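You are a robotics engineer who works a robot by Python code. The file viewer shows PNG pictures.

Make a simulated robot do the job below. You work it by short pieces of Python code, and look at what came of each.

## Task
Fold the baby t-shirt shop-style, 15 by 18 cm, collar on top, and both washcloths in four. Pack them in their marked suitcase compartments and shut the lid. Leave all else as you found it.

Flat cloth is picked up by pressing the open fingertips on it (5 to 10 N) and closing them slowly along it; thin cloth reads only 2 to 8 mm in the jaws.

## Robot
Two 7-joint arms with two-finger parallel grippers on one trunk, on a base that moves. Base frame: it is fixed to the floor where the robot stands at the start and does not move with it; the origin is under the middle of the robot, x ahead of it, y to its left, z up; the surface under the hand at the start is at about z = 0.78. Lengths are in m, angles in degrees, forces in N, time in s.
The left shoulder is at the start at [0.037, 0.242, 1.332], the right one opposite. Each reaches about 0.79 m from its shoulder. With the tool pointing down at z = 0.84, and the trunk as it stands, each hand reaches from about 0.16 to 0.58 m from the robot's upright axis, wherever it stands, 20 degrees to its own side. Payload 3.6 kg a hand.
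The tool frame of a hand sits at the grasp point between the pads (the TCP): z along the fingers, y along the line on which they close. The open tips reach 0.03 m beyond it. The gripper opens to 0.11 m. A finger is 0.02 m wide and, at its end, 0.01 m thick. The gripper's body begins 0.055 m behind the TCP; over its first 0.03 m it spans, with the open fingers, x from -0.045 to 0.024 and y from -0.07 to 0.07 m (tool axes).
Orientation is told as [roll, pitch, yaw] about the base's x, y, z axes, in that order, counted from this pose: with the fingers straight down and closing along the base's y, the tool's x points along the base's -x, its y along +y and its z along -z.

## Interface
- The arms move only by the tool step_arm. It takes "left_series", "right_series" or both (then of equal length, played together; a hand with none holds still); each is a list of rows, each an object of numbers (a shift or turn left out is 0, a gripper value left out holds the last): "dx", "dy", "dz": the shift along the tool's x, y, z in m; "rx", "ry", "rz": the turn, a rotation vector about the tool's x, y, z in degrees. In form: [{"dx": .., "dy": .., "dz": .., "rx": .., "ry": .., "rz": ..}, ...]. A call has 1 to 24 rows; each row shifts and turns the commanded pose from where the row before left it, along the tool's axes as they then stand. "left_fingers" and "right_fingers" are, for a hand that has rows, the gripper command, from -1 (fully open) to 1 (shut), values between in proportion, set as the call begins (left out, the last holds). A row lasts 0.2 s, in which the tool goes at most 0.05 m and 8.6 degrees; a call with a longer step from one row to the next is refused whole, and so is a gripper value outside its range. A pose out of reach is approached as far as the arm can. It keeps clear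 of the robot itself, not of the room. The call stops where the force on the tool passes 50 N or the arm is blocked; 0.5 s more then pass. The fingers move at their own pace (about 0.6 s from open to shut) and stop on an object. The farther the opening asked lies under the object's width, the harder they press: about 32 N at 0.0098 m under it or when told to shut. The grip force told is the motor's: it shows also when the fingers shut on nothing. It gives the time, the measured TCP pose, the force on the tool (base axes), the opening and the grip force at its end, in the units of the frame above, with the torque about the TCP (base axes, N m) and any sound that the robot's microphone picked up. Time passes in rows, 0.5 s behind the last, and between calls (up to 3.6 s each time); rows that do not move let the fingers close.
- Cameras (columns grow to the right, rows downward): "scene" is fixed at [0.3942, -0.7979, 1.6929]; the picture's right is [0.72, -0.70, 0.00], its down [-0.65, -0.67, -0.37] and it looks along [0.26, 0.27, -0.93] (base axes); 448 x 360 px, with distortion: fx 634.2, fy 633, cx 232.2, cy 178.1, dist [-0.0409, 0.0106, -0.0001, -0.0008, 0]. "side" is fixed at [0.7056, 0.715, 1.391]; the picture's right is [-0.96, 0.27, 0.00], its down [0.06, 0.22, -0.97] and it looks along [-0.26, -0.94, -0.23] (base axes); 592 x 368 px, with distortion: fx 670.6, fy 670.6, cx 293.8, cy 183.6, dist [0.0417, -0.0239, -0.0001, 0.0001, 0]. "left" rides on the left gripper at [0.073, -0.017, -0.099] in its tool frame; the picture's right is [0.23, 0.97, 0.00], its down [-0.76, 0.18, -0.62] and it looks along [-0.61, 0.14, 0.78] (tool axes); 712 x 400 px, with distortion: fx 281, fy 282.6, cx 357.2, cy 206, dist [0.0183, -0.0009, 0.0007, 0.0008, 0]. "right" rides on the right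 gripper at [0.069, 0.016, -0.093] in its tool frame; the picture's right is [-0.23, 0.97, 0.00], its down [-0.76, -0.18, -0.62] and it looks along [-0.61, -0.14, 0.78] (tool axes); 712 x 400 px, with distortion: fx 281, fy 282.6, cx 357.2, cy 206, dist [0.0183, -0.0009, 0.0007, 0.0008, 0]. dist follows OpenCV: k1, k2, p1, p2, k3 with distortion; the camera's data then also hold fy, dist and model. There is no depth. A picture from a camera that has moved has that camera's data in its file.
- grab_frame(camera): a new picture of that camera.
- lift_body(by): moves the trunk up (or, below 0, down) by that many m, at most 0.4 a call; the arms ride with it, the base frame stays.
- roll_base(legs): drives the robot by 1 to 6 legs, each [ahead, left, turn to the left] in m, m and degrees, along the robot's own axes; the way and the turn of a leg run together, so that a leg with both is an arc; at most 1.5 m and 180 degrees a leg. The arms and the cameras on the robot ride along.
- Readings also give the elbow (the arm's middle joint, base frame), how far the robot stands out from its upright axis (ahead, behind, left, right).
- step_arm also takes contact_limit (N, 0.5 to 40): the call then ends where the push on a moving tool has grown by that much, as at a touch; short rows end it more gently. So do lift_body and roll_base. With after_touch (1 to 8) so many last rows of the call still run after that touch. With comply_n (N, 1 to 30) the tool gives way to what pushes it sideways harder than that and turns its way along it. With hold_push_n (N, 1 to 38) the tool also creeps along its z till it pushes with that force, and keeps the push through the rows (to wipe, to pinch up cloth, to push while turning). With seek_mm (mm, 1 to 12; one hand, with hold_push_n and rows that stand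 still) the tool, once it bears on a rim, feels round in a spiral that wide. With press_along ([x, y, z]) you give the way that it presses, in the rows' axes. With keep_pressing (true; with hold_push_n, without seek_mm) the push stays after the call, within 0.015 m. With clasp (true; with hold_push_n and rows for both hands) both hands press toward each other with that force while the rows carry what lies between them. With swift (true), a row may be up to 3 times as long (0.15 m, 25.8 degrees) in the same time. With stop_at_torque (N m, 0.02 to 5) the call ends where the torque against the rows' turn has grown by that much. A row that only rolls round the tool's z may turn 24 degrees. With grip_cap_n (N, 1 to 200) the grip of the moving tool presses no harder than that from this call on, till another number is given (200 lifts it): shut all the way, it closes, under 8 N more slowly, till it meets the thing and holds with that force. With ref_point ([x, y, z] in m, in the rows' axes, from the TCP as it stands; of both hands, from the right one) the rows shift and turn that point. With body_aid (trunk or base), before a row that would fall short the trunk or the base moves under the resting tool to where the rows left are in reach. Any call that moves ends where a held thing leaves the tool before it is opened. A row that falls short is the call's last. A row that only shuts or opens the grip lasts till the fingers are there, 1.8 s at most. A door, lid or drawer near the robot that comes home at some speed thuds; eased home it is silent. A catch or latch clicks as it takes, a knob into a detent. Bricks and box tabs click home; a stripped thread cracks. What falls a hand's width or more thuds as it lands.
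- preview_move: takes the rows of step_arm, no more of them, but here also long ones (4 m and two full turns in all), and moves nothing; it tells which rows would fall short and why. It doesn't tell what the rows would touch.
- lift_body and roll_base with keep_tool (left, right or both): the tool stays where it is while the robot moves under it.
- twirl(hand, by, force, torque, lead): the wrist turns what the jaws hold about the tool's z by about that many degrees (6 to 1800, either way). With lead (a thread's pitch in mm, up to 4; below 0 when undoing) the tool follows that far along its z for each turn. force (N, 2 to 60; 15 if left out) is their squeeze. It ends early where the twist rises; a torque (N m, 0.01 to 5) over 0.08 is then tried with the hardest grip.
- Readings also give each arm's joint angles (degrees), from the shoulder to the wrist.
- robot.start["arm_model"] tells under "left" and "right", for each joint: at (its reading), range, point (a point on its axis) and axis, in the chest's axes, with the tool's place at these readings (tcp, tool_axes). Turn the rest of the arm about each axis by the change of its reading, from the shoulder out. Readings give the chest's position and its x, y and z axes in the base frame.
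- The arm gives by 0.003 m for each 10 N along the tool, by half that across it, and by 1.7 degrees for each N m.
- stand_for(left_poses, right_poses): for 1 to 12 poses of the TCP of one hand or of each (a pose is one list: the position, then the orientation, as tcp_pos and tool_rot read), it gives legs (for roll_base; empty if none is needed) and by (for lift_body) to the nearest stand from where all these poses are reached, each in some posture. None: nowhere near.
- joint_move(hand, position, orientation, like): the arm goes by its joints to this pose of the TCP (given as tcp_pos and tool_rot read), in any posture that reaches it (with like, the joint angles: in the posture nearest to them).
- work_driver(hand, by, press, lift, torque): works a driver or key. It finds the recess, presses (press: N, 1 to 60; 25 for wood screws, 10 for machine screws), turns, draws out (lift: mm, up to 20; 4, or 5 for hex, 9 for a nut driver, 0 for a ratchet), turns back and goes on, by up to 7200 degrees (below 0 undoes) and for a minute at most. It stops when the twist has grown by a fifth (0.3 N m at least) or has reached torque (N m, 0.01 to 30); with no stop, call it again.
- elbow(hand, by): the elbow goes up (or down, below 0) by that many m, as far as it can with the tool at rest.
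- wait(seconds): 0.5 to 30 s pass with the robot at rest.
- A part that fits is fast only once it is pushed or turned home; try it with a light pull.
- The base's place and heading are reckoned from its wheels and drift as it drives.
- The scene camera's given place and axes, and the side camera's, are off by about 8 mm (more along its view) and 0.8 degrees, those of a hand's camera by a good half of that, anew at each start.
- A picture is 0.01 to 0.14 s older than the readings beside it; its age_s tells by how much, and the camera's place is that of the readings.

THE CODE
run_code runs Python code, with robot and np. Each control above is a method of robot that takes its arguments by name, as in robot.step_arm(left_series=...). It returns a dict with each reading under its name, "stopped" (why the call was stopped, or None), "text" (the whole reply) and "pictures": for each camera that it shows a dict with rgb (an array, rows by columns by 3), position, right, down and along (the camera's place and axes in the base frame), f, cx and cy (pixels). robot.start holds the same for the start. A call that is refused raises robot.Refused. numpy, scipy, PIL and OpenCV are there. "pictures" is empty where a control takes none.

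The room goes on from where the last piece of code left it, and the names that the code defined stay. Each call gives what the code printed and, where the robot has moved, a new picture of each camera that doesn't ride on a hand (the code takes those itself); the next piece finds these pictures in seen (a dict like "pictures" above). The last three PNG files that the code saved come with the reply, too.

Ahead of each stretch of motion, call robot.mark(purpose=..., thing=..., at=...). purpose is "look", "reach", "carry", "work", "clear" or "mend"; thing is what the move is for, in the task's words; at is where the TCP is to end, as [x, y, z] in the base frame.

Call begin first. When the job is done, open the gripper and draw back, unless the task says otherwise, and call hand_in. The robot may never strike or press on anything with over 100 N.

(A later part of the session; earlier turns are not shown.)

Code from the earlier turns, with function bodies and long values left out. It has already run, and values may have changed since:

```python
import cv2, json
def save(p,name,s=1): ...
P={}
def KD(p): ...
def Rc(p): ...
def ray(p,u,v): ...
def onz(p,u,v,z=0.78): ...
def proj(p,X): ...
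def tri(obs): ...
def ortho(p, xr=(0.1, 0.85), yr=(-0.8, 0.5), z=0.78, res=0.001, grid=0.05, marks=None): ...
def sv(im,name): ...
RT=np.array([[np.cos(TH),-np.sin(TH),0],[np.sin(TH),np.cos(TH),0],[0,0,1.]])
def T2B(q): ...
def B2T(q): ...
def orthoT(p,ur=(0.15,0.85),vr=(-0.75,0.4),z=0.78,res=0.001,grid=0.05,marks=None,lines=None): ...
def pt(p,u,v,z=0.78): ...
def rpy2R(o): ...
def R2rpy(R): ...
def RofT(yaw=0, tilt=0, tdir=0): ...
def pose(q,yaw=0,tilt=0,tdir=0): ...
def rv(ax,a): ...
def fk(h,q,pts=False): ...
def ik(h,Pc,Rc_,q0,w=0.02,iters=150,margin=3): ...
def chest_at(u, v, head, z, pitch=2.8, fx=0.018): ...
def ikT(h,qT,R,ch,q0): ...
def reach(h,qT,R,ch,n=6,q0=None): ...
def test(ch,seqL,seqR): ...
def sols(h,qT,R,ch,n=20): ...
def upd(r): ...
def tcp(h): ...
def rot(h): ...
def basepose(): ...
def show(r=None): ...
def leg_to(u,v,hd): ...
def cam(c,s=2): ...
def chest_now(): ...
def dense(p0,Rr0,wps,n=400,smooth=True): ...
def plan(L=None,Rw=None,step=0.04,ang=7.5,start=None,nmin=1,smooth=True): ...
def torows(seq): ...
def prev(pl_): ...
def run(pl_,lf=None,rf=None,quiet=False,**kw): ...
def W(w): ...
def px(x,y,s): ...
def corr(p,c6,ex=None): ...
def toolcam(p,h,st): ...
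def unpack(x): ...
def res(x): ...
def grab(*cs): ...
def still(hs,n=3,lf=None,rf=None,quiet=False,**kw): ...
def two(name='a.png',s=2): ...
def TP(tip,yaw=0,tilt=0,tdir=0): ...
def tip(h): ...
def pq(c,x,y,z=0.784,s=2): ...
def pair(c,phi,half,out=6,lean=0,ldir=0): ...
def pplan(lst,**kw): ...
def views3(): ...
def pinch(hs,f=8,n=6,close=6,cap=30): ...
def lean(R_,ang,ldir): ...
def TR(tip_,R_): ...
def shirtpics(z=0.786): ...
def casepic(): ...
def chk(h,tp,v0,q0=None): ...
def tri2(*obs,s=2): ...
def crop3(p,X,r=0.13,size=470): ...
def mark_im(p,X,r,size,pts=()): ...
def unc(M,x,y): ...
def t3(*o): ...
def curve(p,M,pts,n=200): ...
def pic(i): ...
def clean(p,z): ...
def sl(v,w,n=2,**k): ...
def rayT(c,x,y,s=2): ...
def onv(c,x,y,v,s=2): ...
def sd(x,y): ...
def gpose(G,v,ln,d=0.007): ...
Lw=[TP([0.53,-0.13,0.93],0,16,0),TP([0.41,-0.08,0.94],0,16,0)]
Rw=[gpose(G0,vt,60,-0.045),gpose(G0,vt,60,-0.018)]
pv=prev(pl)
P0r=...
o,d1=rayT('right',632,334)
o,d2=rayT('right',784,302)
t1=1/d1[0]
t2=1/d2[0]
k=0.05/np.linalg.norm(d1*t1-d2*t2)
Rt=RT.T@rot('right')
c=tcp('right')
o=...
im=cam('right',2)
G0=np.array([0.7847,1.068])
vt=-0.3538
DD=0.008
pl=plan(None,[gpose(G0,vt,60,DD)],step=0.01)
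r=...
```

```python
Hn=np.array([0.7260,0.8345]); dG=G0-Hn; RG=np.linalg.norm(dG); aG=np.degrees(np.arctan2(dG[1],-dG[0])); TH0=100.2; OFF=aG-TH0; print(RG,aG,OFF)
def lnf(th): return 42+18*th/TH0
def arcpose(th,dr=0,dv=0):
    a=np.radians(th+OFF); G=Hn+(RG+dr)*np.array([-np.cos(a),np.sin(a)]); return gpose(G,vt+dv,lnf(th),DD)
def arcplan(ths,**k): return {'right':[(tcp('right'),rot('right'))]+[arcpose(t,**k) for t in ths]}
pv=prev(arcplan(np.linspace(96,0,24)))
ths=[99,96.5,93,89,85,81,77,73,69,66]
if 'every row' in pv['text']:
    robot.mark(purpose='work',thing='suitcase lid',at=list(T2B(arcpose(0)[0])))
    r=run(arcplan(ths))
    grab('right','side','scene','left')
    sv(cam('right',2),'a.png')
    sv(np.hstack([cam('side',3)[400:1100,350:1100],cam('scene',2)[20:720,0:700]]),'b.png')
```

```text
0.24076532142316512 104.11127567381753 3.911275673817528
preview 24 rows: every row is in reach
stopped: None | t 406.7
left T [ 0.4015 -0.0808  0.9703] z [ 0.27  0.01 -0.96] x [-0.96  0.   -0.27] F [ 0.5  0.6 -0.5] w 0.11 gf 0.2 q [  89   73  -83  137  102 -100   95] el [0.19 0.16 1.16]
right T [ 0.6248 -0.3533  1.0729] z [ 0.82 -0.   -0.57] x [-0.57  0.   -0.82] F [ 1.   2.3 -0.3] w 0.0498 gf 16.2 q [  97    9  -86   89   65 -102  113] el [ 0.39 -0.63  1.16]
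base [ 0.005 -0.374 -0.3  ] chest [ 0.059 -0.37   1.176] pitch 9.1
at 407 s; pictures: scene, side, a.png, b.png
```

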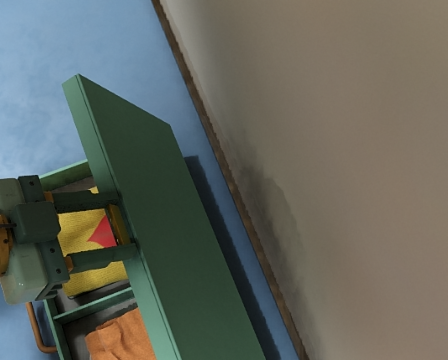

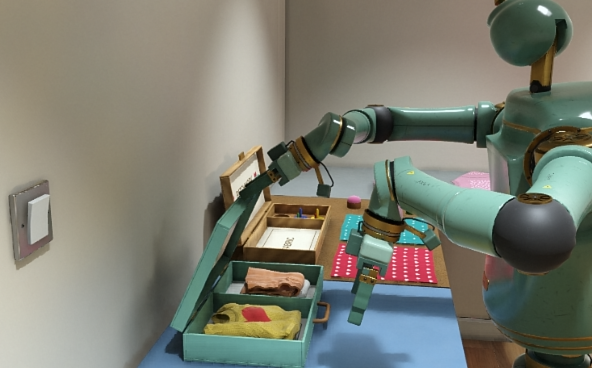

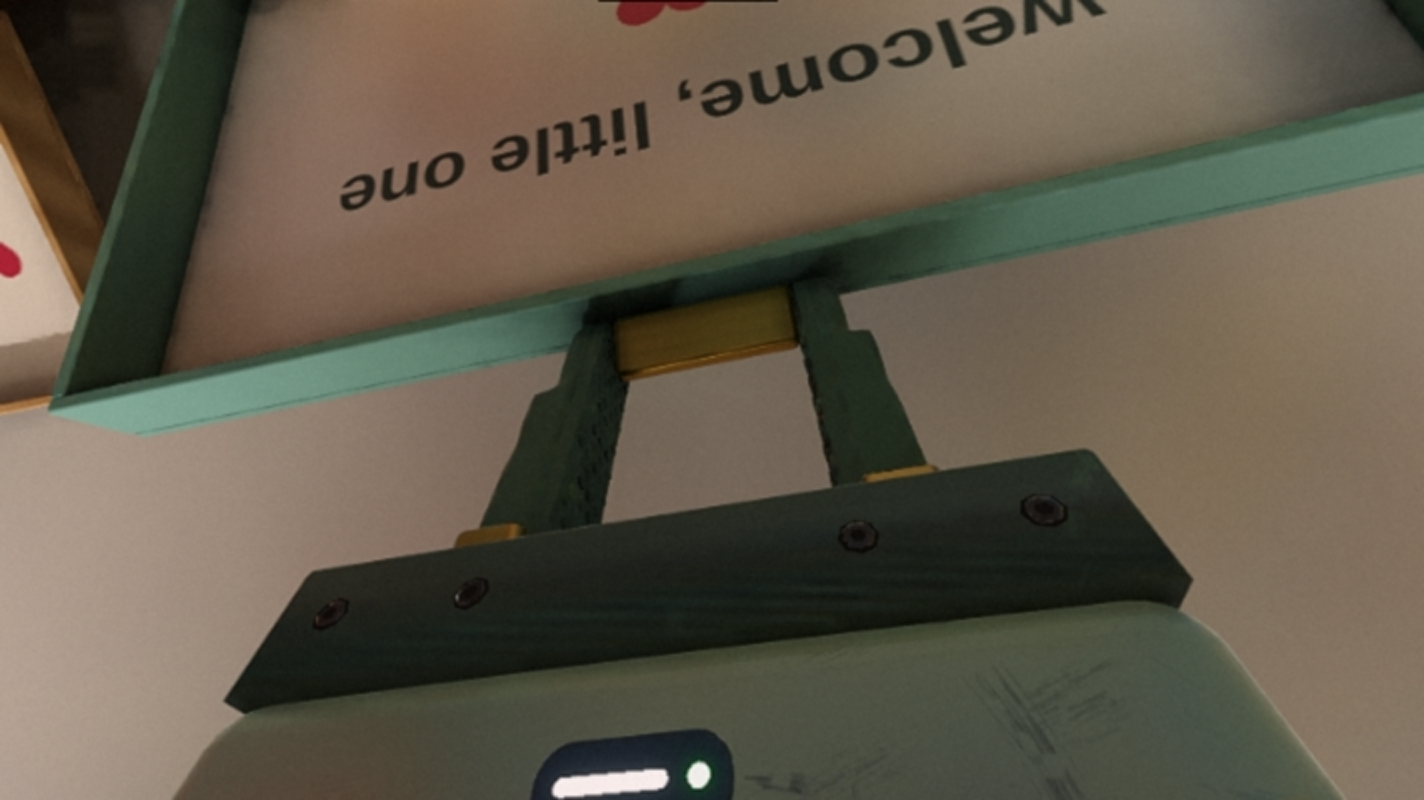

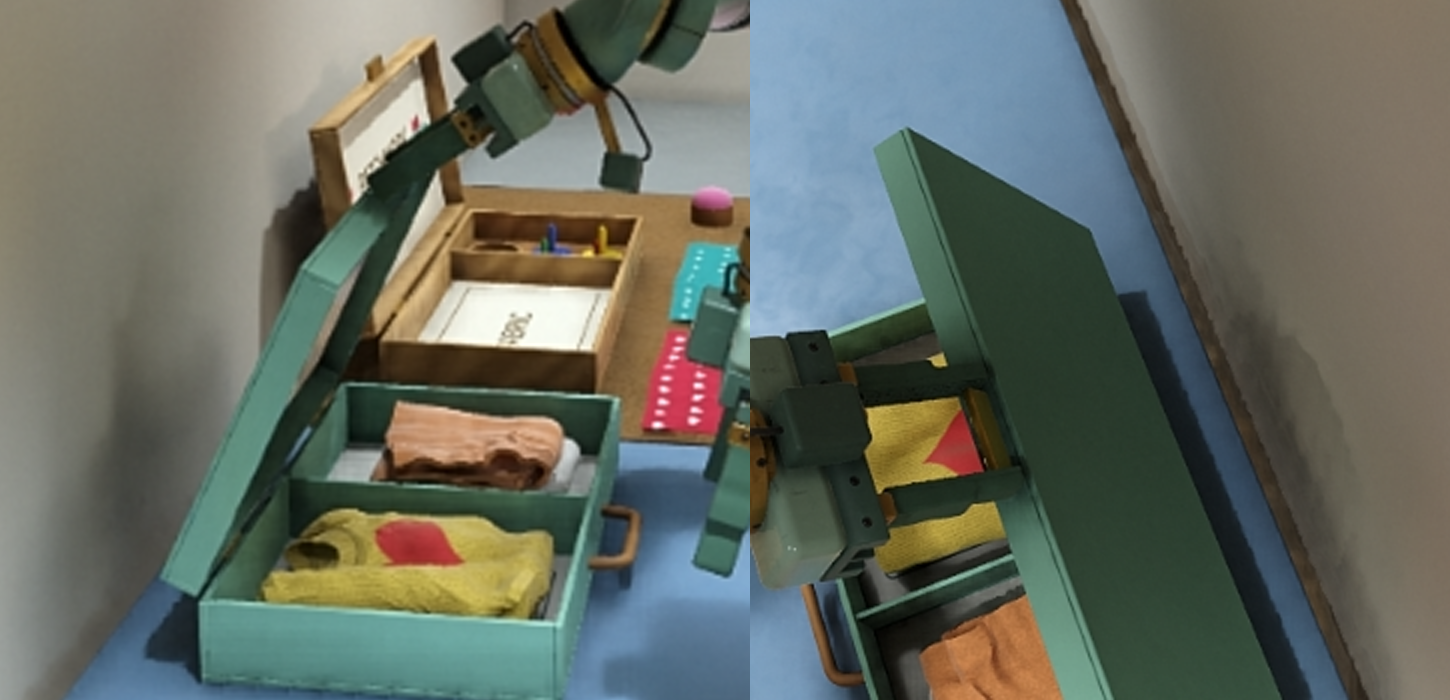

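```python
ths=[64,61,57,53,49,45,41,37,33,29,26,24]
r=run(arcplan(ths,dv=0.0006))
grab('right','side','scene','left')
sv(np.vstack([cam('right',2),cam('left',2)]),'a.png')
sv(np.hstack([cam('side',3)[400:1100,350:1100],cam('scene',2)[20:720,0:700]]),'b.png')
```

```text
stopped: None | t 409.4
left T [ 0.4017 -0.0812  0.9703] z [ 0.27  0.01 -0.96] x [-0.96  0.   -0.27] F [ 0.7  0.3 -0.3] w 0.11 gf 0.1 q [  90   74  -83  137  103 -101   95] el [0.19 0.16 1.15]
right T [ 0.4964 -0.3541  0.9633] z [ 0.72 -0.   -0.7 ] x [-0.7  -0.   -0.72] F [ 2.  -2.2 -1.1] w 0.0498 gf 15.9 q [  89   10  -95  111   74 -118  139] el [ 0.38 -0.64  1.11]
base [ 0.005 -0.374 -0.3  ] chest [ 0.059 -0.37   1.173] pitch 9.2
at 409 s; pictures: scene, side, a.png, b.png
```

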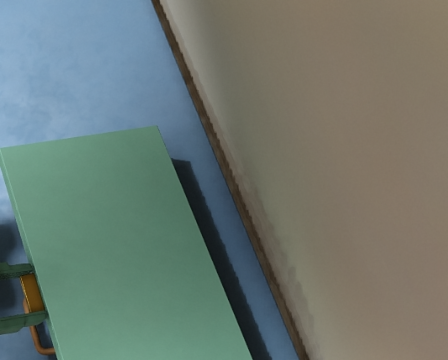

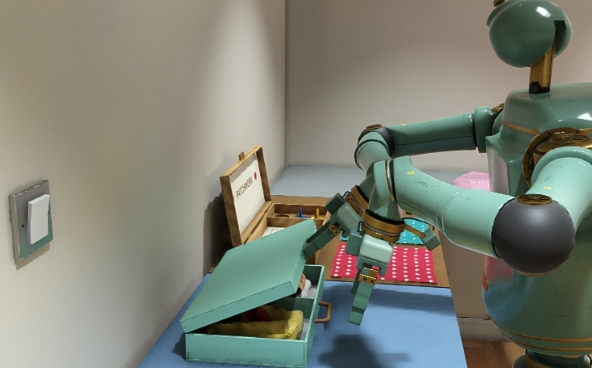

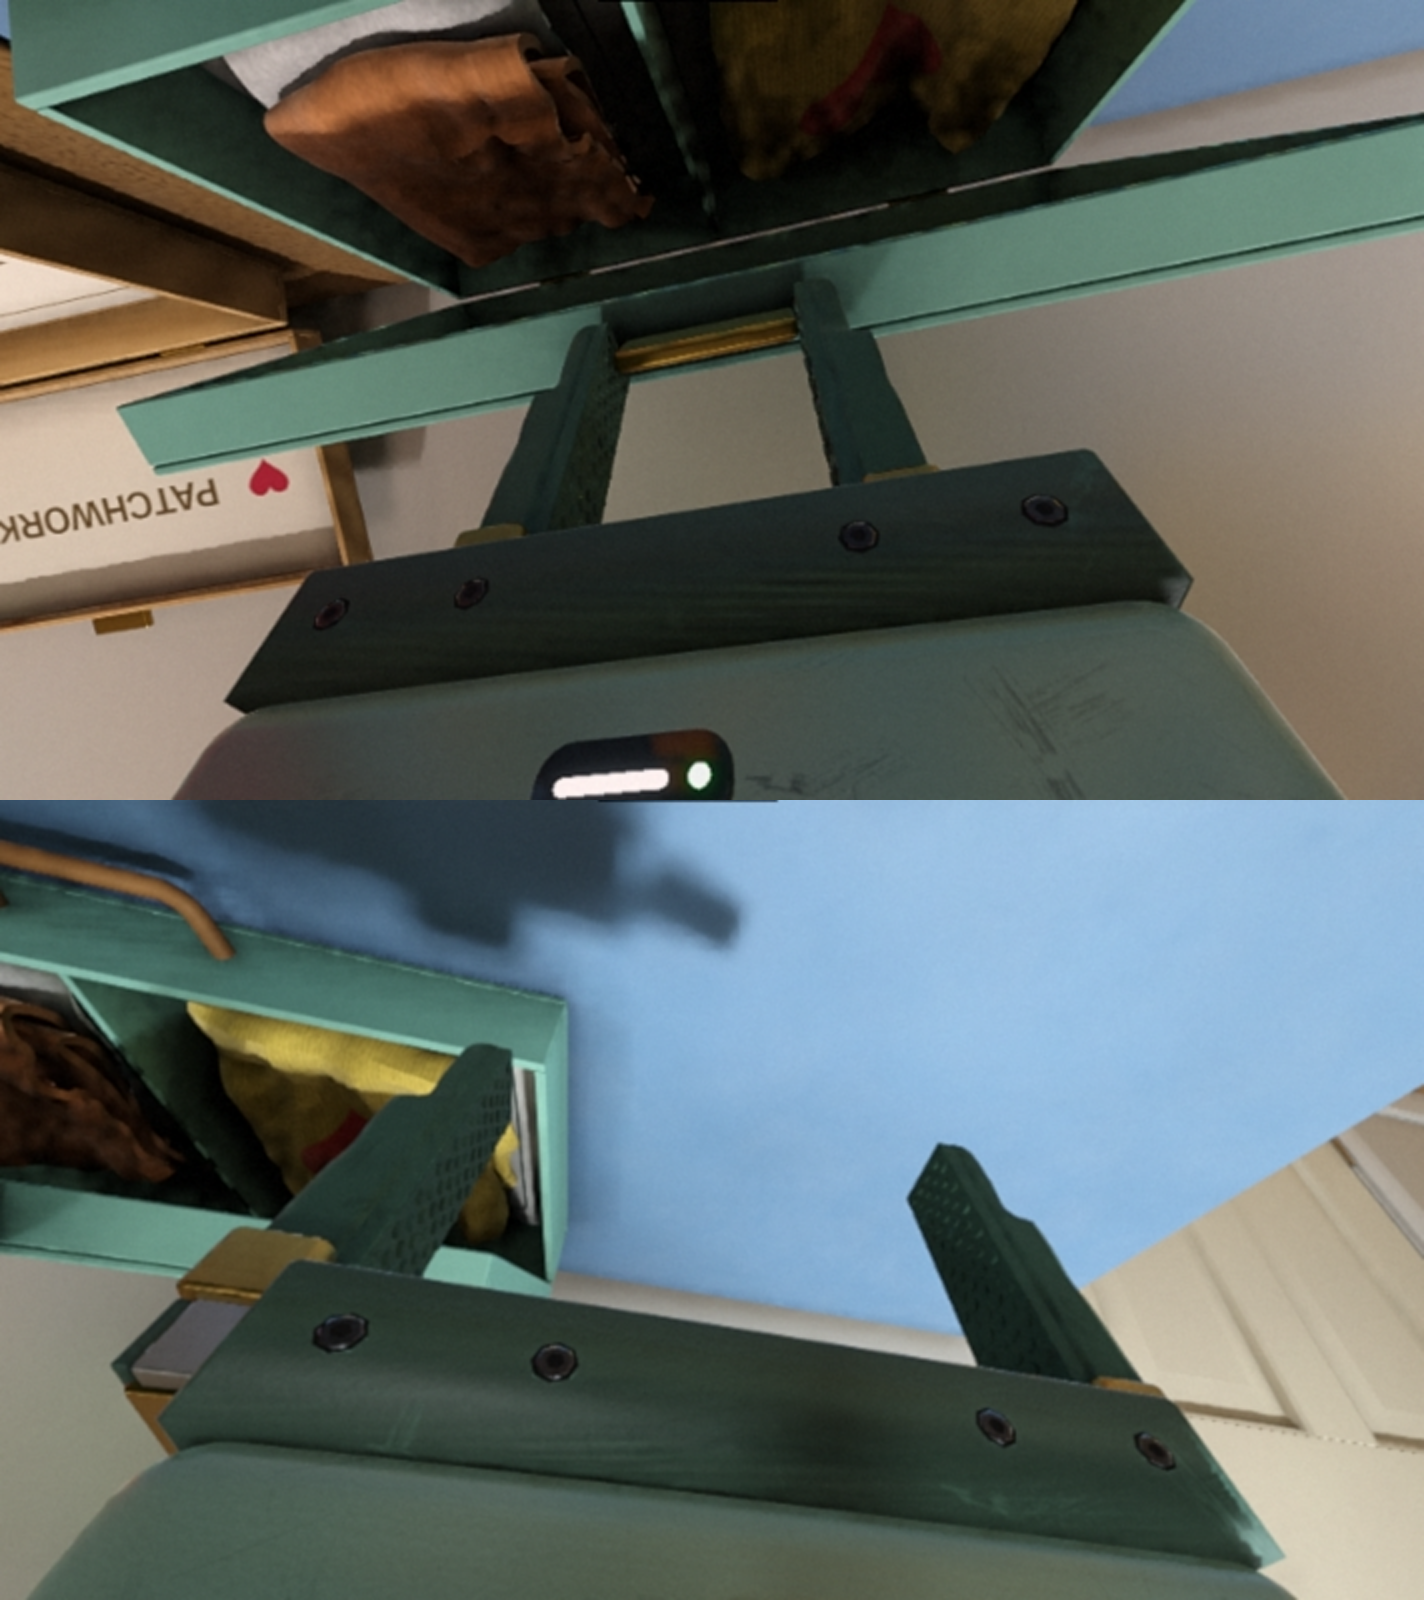

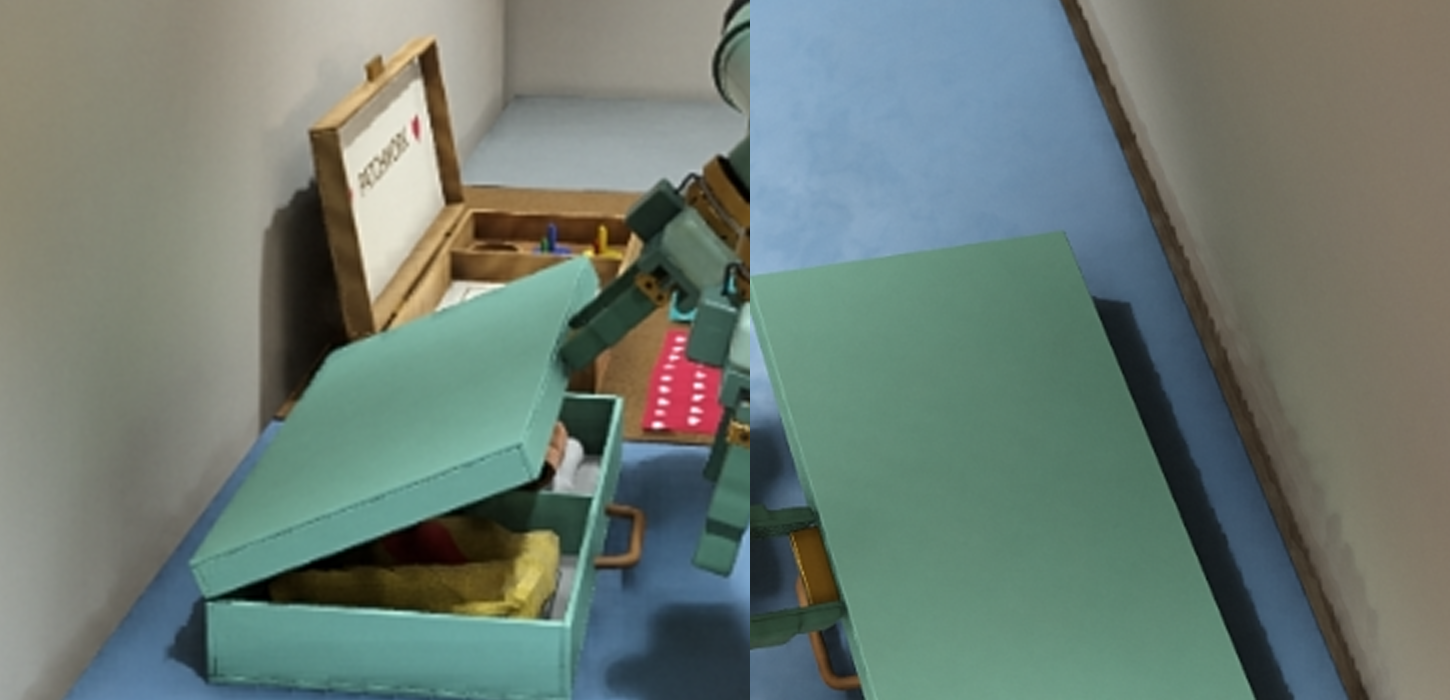

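```python
r=run(arcplan([22,19,15.5,12,9,7,5.5],dr=-0.0005))
if not r['stopped']:
    r=run(arcplan(np.arange(4.7,-2.1,-0.8),dr=-0.001),contact_limit=4)
print(r['text'])
grab('right','side','scene','left')
sv(np.vstack([cam('right',2),cam('left',2)]),'a.png')
sv(np.hstack([cam('side',3)[400:1100,350:1100],cam('scene',2)[20:720,0:700]]),'b.png')
```

```text
stopped: None | t 411.1
left T [ 0.4013 -0.0812  0.9704] z [ 0.27  0.01 -0.96] x [-0.96  0.   -0.27] F [ 1.  -0.  -0.4] w 0.11 gf 0.0 q [  89   74  -83  137  103 -101   95] el [0.19 0.16 1.15]
right T [ 0.4728 -0.3534  0.8907] z [ 0.68  0.   -0.73] x [-0.73  0.01 -0.68] F [-1.5 -1.4 -0.4] w 0.0498 gf 15.4 q [  82   10 -100  109   65 -114  141] el [ 0.37 -0.64  1.07]
base [ 0.005 -0.374 -0.3  ] chest [ 0.059 -0.37   1.174] pitch 9.2
stopped: stopped in row 4 (right hand): the force on the tool changed by as much as was asked; the commanded pose now lies on the row's line, as far along as the tool got | t 412.3
left T [ 0.4011 -0.0811  0.9706] z [ 0.27  0.01 -0.96] x [-0.96  0.   -0.27] F [ 0.8  0.2 -0.6] w 0.11 gf 0.0 q [  89   74  -83  137  103 -101   95] el [0.19 0.16 1.15]
right T [ 0.4722 -0.3535  0.8847] z [ 0.67  0.   -0.74] x [-0.74  0.   -0.67] F [-3.8 -0.6 -0.7] w 0.0496 gf 15.6 q [  81   10 -100  108   64 -113  140] el [ 0.37 -0.64  1.07]
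base [ 0.005 -0.374 -0.3  ] chest [ 0.059 -0.37   1.174] pitch 9.2
time_s: 412.3
left_tcp_pos: [0.3367, -0.2325, 0.9706]
left_tool_rot: [0.4, -15.8, -23.2]
left_contact_force: [0.8, -0.1, -0.6]
left_moment: [0.0, 0.09, -0.01]
left_grip_width: 0.11
left_gripper_force: 0.0
left_joint angles: [89.3, 73.5, -83.3, 137.0, 102.8, -100.6, 95.4]
left_elbow: [0.2421, 0.0722, 1.1549]
right_tcp_pos: [0.2948, -0.5109, 0.8847]
right_tool_rot: [0.4, -42.3, -23.5]
right_contact_force: [-3.7, 0.9, -0.7]
right_moment: [-0.02, 0.13, -0.41]
right_grip_width: 0.0496
right_gripper_force: 15.6
right_joint angles: [81.2, 10.0, -100.5, 108.4, 64.4, -112.9, 140.2]
right_elbow: [0.0909, -0.7341, 1.07]
right joints allow a turn about the tool's z of: [90.0, -340.0]
trunk travel left (down, up): [-0.287, 0.476]
robot x, y, heading: [-0.143, -0.3453, -23.5]
stands out: [0.5, 0.31, 0.6, 0.33]
chest position: [-0.092, -0.3635, 1.1741]
chest axes: [[0.9069, -0.3902, -0.1591], [0.3952, 0.9186, -0.0002], [0.1462, -0.0627, 0.9873]]
stopped in row 4 (right hand): the force on the tool changed by as much as was asked; the commanded pose now lies on the row's line, as far along as the tool got
at 412 s; pictures: scene, side, a.png, b.png
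```

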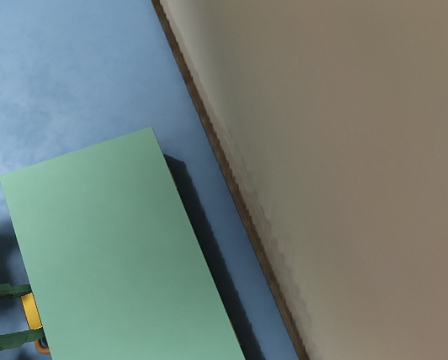

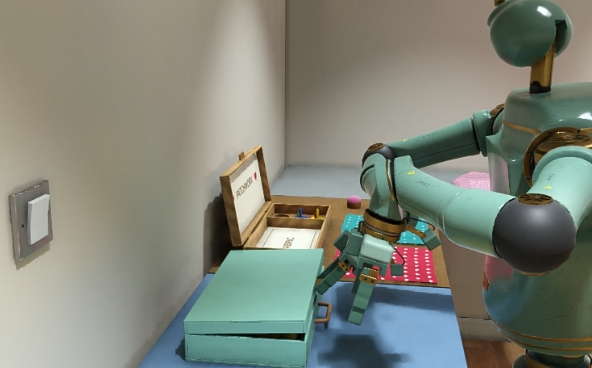

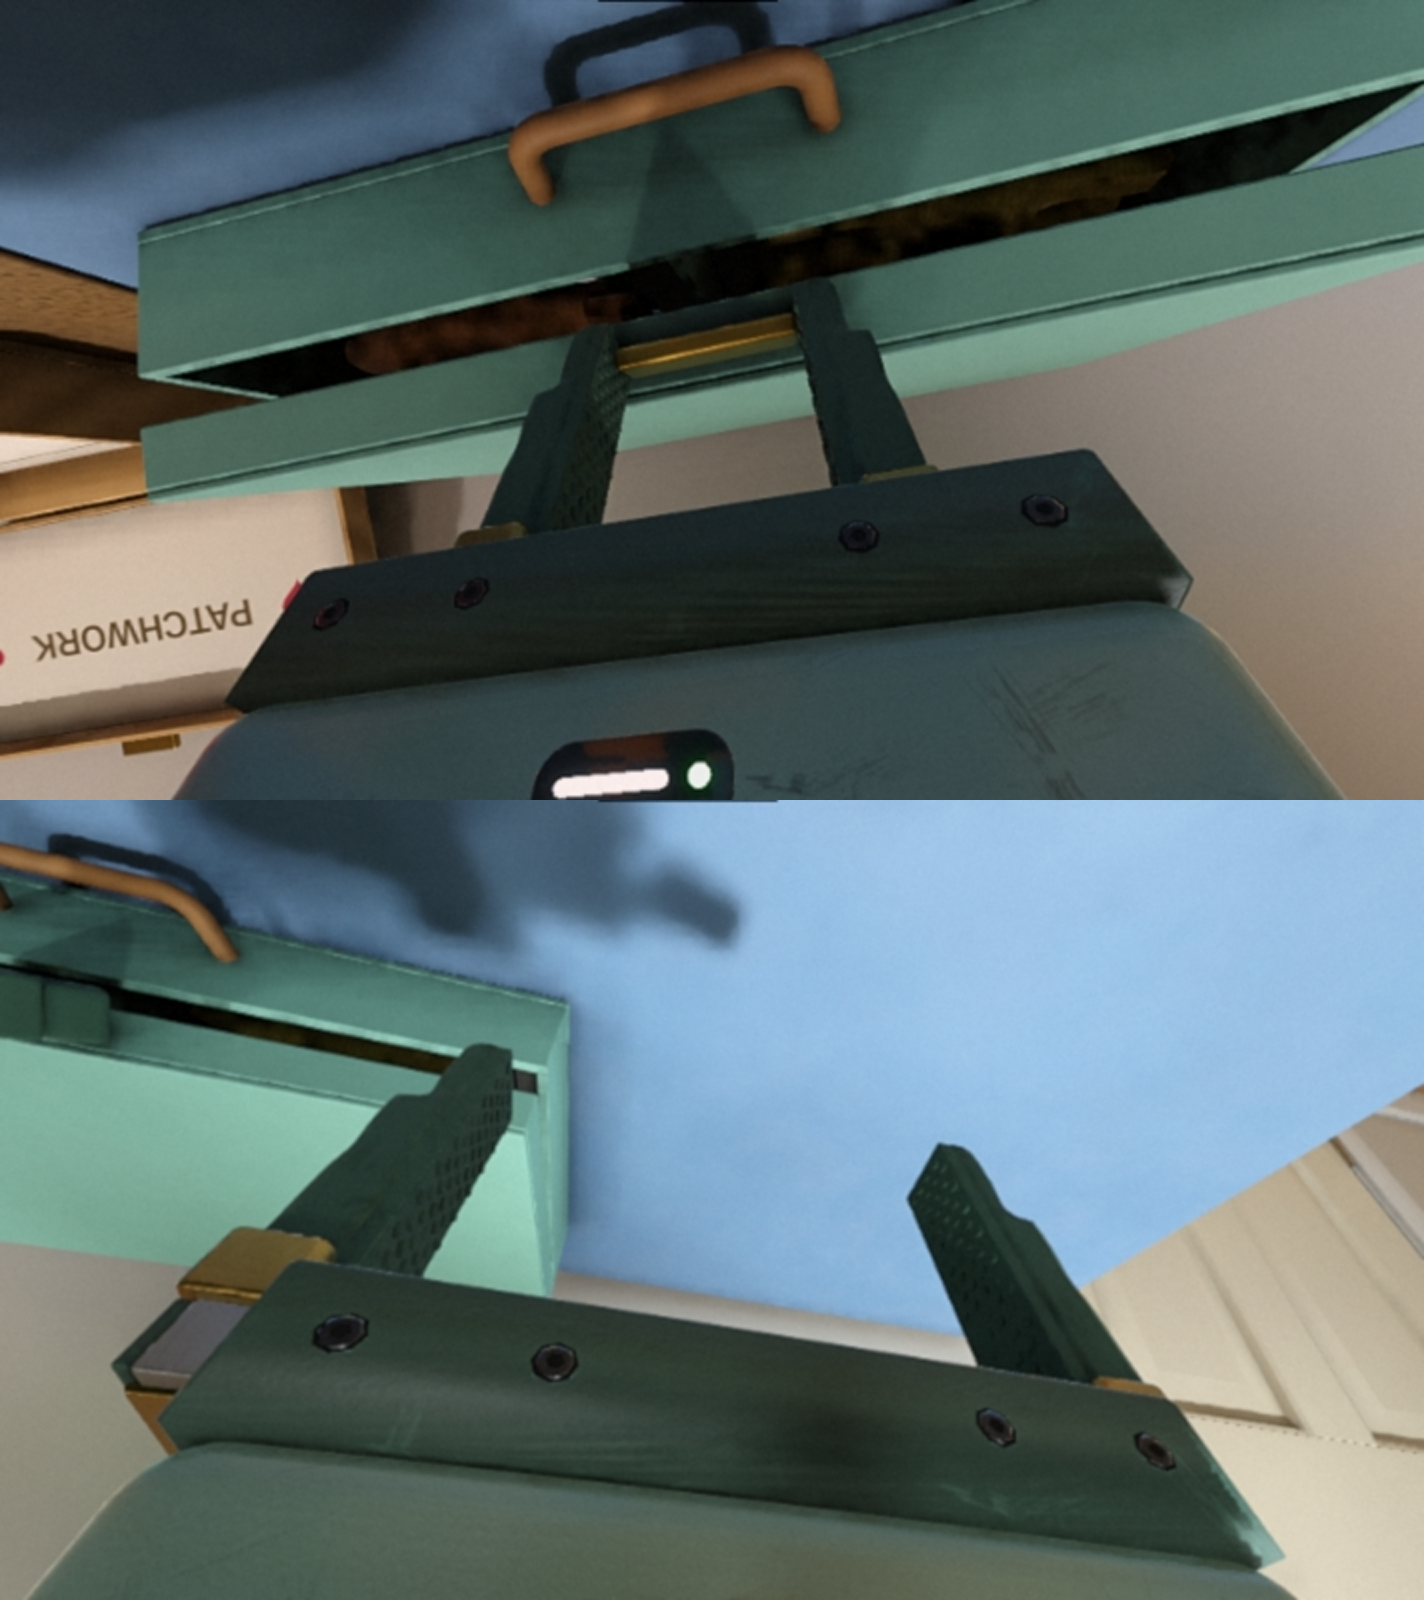

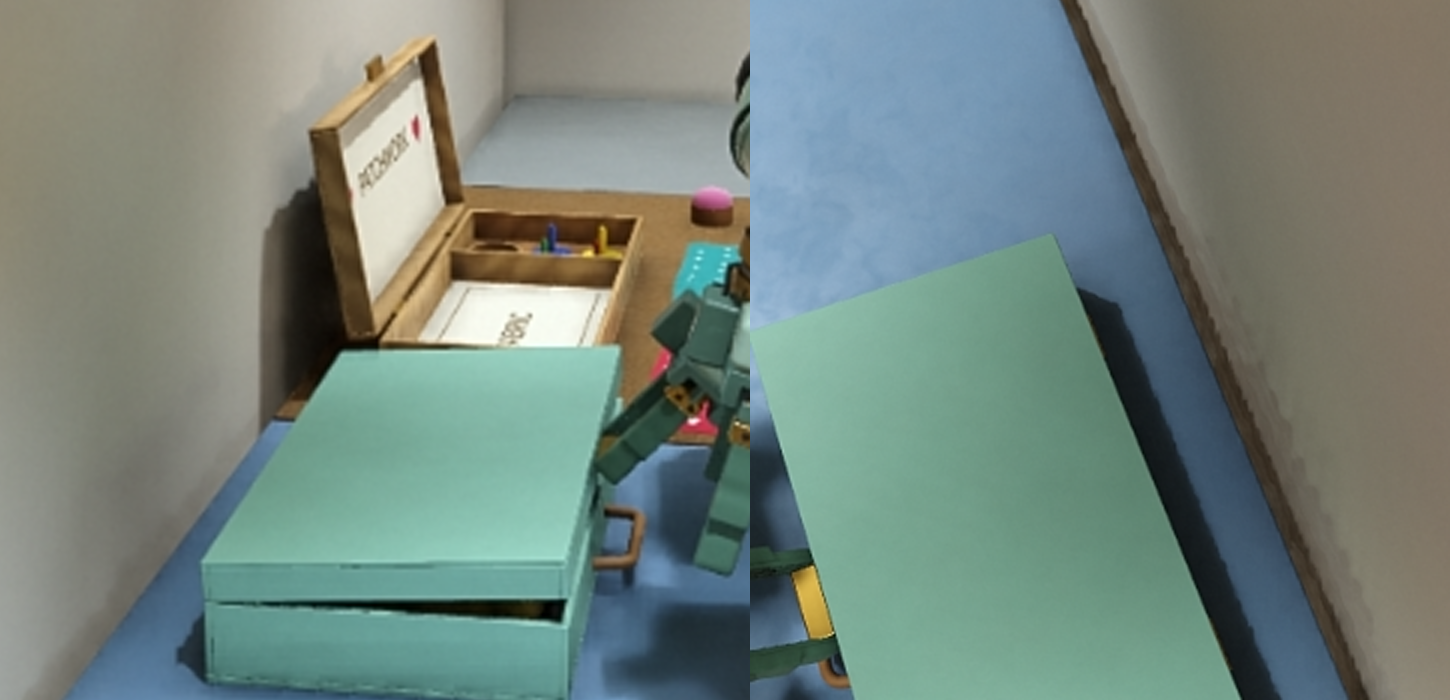

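```python
r=run(arcplan(np.arange(3.3,-1.6,-0.8),dr=0.0),contact_limit=9)
print([l for l in r['text'].split('\n') if 'moment' in l or 'sound' in l or 'heard' in l])
grab('right','side','scene','left')
sv(np.vstack([cam('right',2),cam('left',2)]),'a.png')
sv(cam('side',6)[1400:2208,950:2200],'b.png')
```

```text
stopped: stopped in row 7 (right hand): the force on the tool changed by as much as was asked; the commanded pose now lies on the row's line, as far along as the tool got | t 414.4
left T [ 0.4011 -0.0813  0.9705] z [ 0.27  0.01 -0.96] x [-0.96  0.   -0.27] F [ 0.3  0.7 -0.2] w 0.11 gf 0.1 q [  89   74  -83  137  103 -101   95] el [0.19 0.16 1.15]
right T [ 0.4719 -0.3538  0.8674] z [ 0.68 -0.   -0.74] x [-0.74 -0.01 -0.68] F [-2.8 -1.6  2. ] w 0.0498 gf 16.4 q [  79   10 -102  107   61 -111  139] el [ 0.37 -0.64  1.06]
base [ 0.005 -0.374 -0.3  ] chest [ 0.058 -0.371  1.174] pitch 9.1
['left_moment: [-0.07, 0.06, -0.02]', 'right_moment: [-0.18, 0.01, -0.26]', 'heard: thud']
at 414 s; pictures: scene, side, a.png, b.png
```

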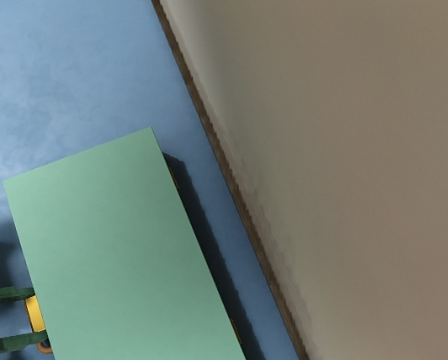

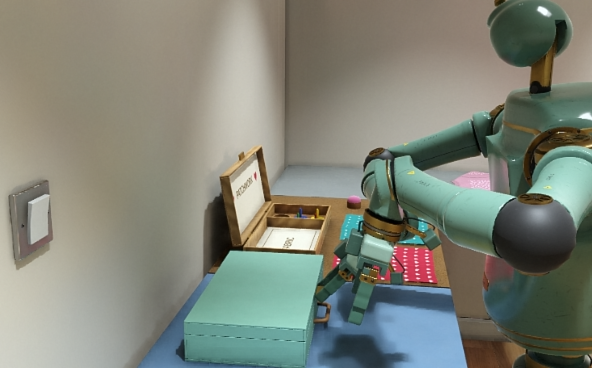

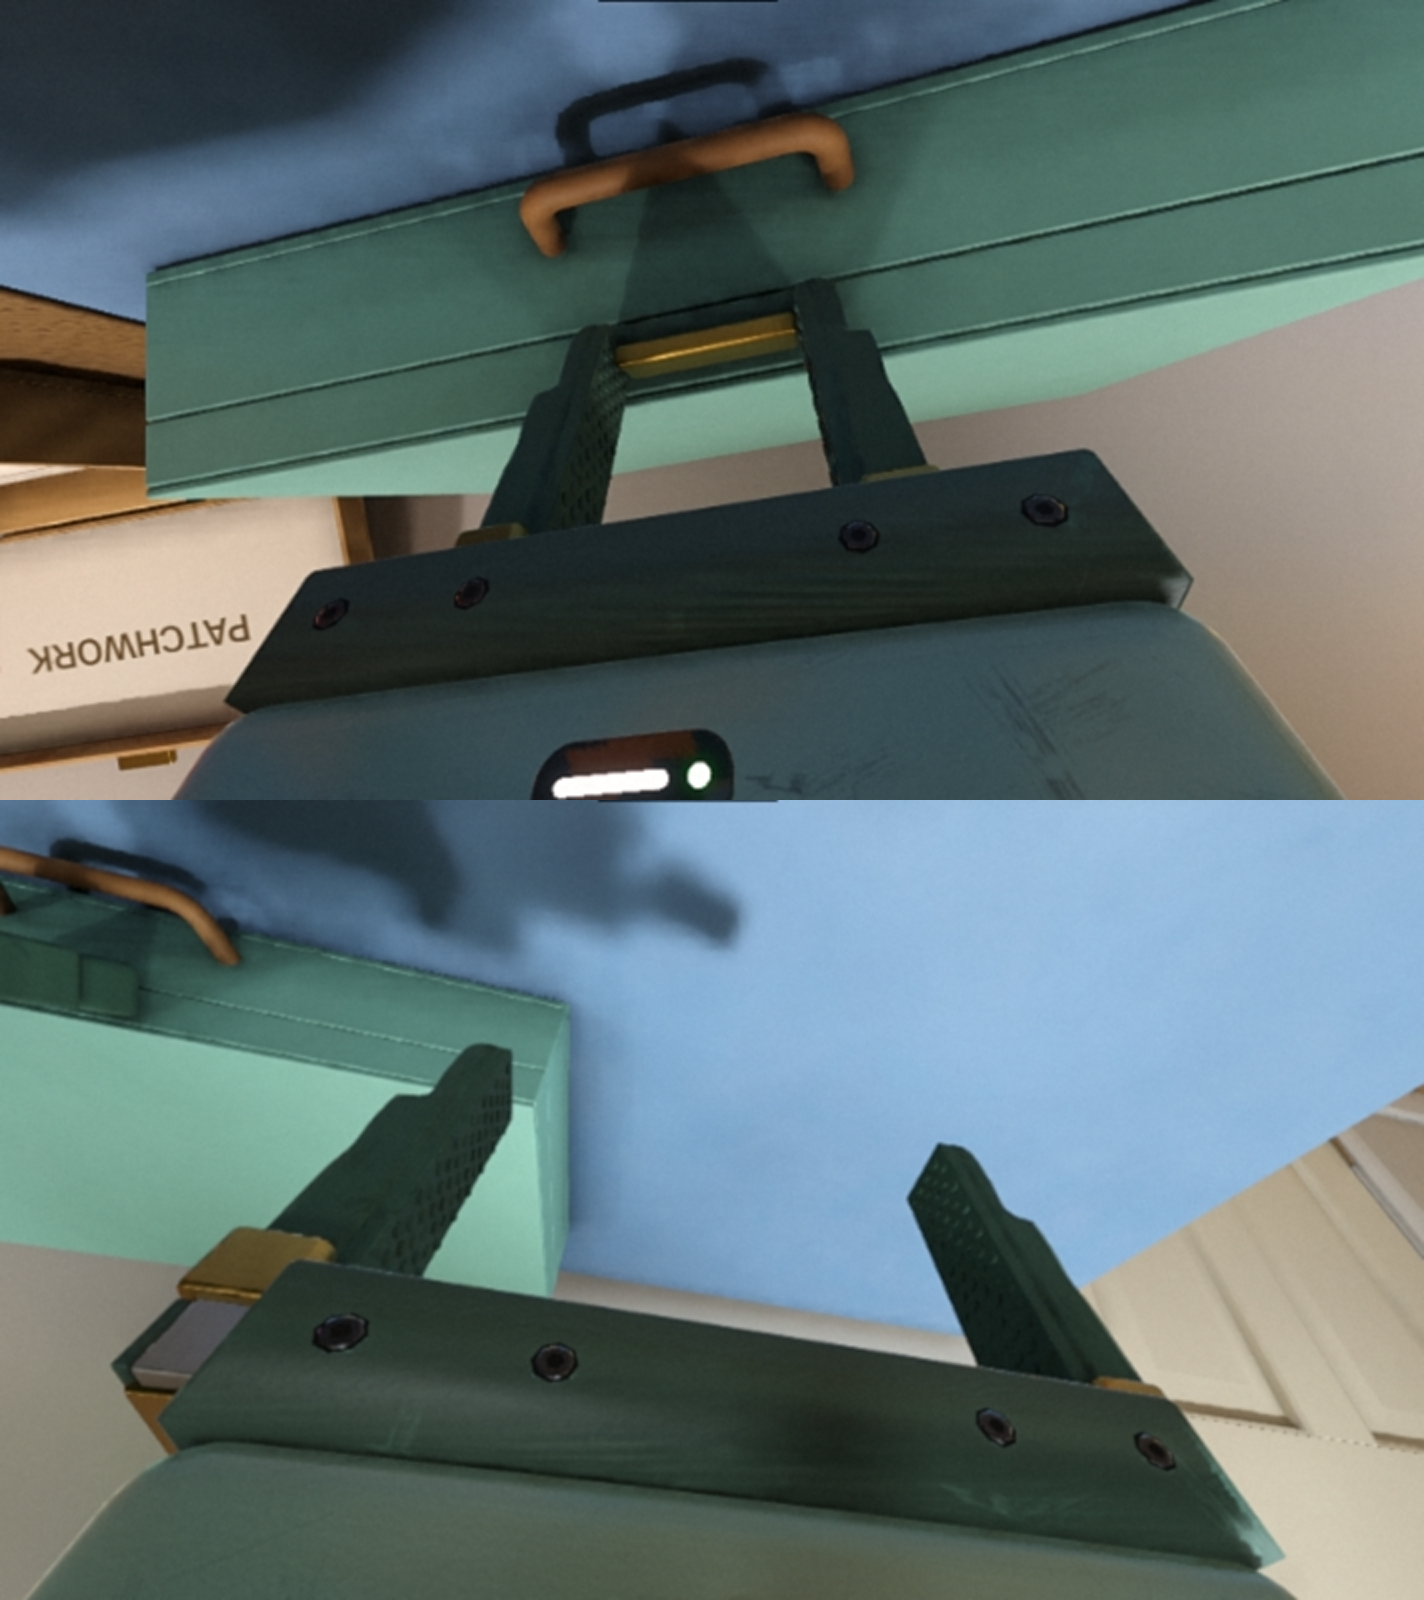

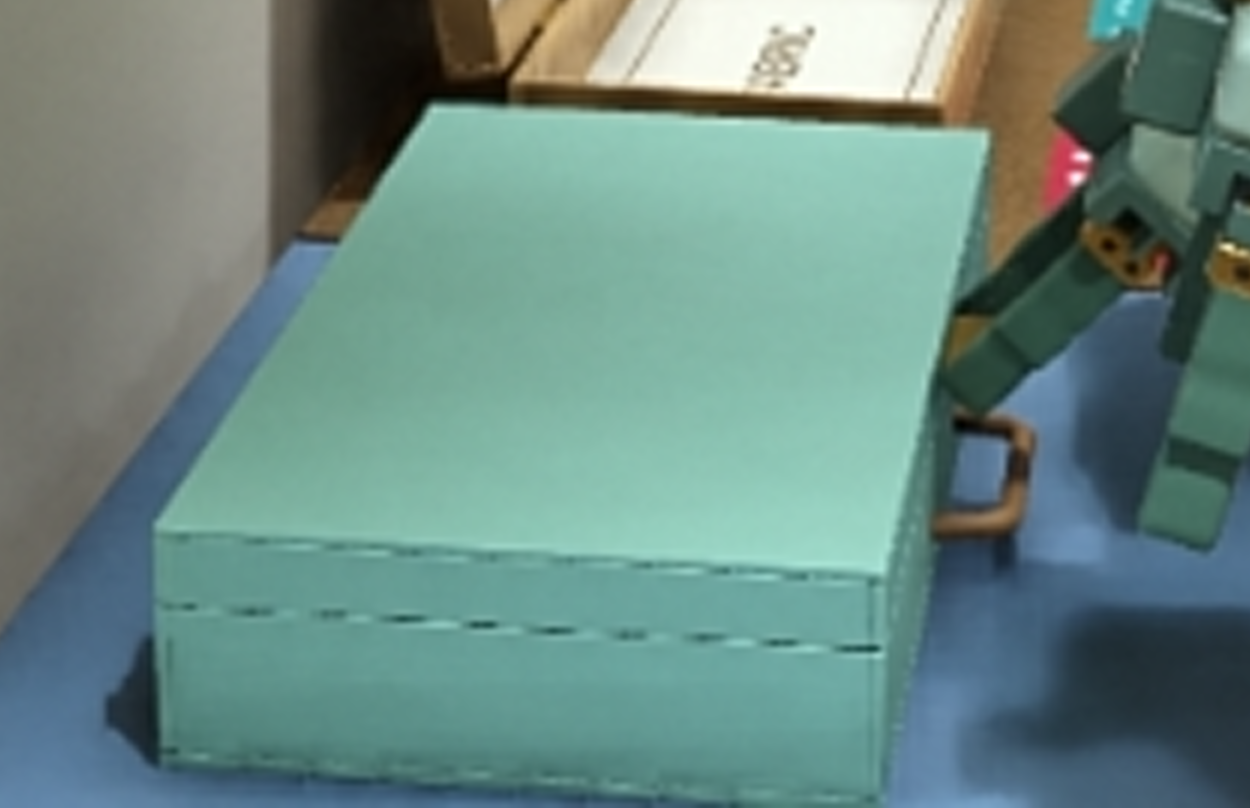

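```python
end=TP([0.42,-0.40,0.96],0,30,0)
pl=plan(None,[gpose(np.array([0.4865,0.851]),vt,42,-0.03),end],step=0.025)
pl['right']=[pl['right'][0]]*3+pl['right']
pv=prev(pl)
if 'every row' in pv['text']:
    robot.mark(purpose='clear',thing='suitcase lid',at=list(T2B(end[0])))
    r=run(pl,rf=-1)
    print([l for l in r['text'].split('\n') if 'heard' in l])
grab('right','side','scene','left')
sv(np.vstack([cam('right',2),cam('left',2)]),'a.png')
sv(cam('side',2.5),'b.png')
```

```text
preview 10 rows: every row is in reach
stopped: None | t 418.2
left T [ 0.4015 -0.0811  0.9701] z [ 0.27  0.01 -0.96] x [-0.96 -0.   -0.27] F [ 0.3  0.7 -0.2] w 0.11 gf 0.1 q [  89   74  -83  137  103 -101   95] el [0.19 0.16 1.15]
right T [ 0.4069 -0.401   0.986 ] z [ 0.49  0.01 -0.87] x [-0.87 -0.01 -0.49] F [ 0.2 -0.  -0.5] w 0.11 gf 0.0 q [  93   19  -89  128  102 -126  150] el [ 0.38 -0.68  1.14]
base [ 0.005 -0.374 -0.3  ] chest [ 0.059 -0.37   1.174] pitch 9.2
[]
at 418 s; pictures: scene, side, a.png, b.png
```

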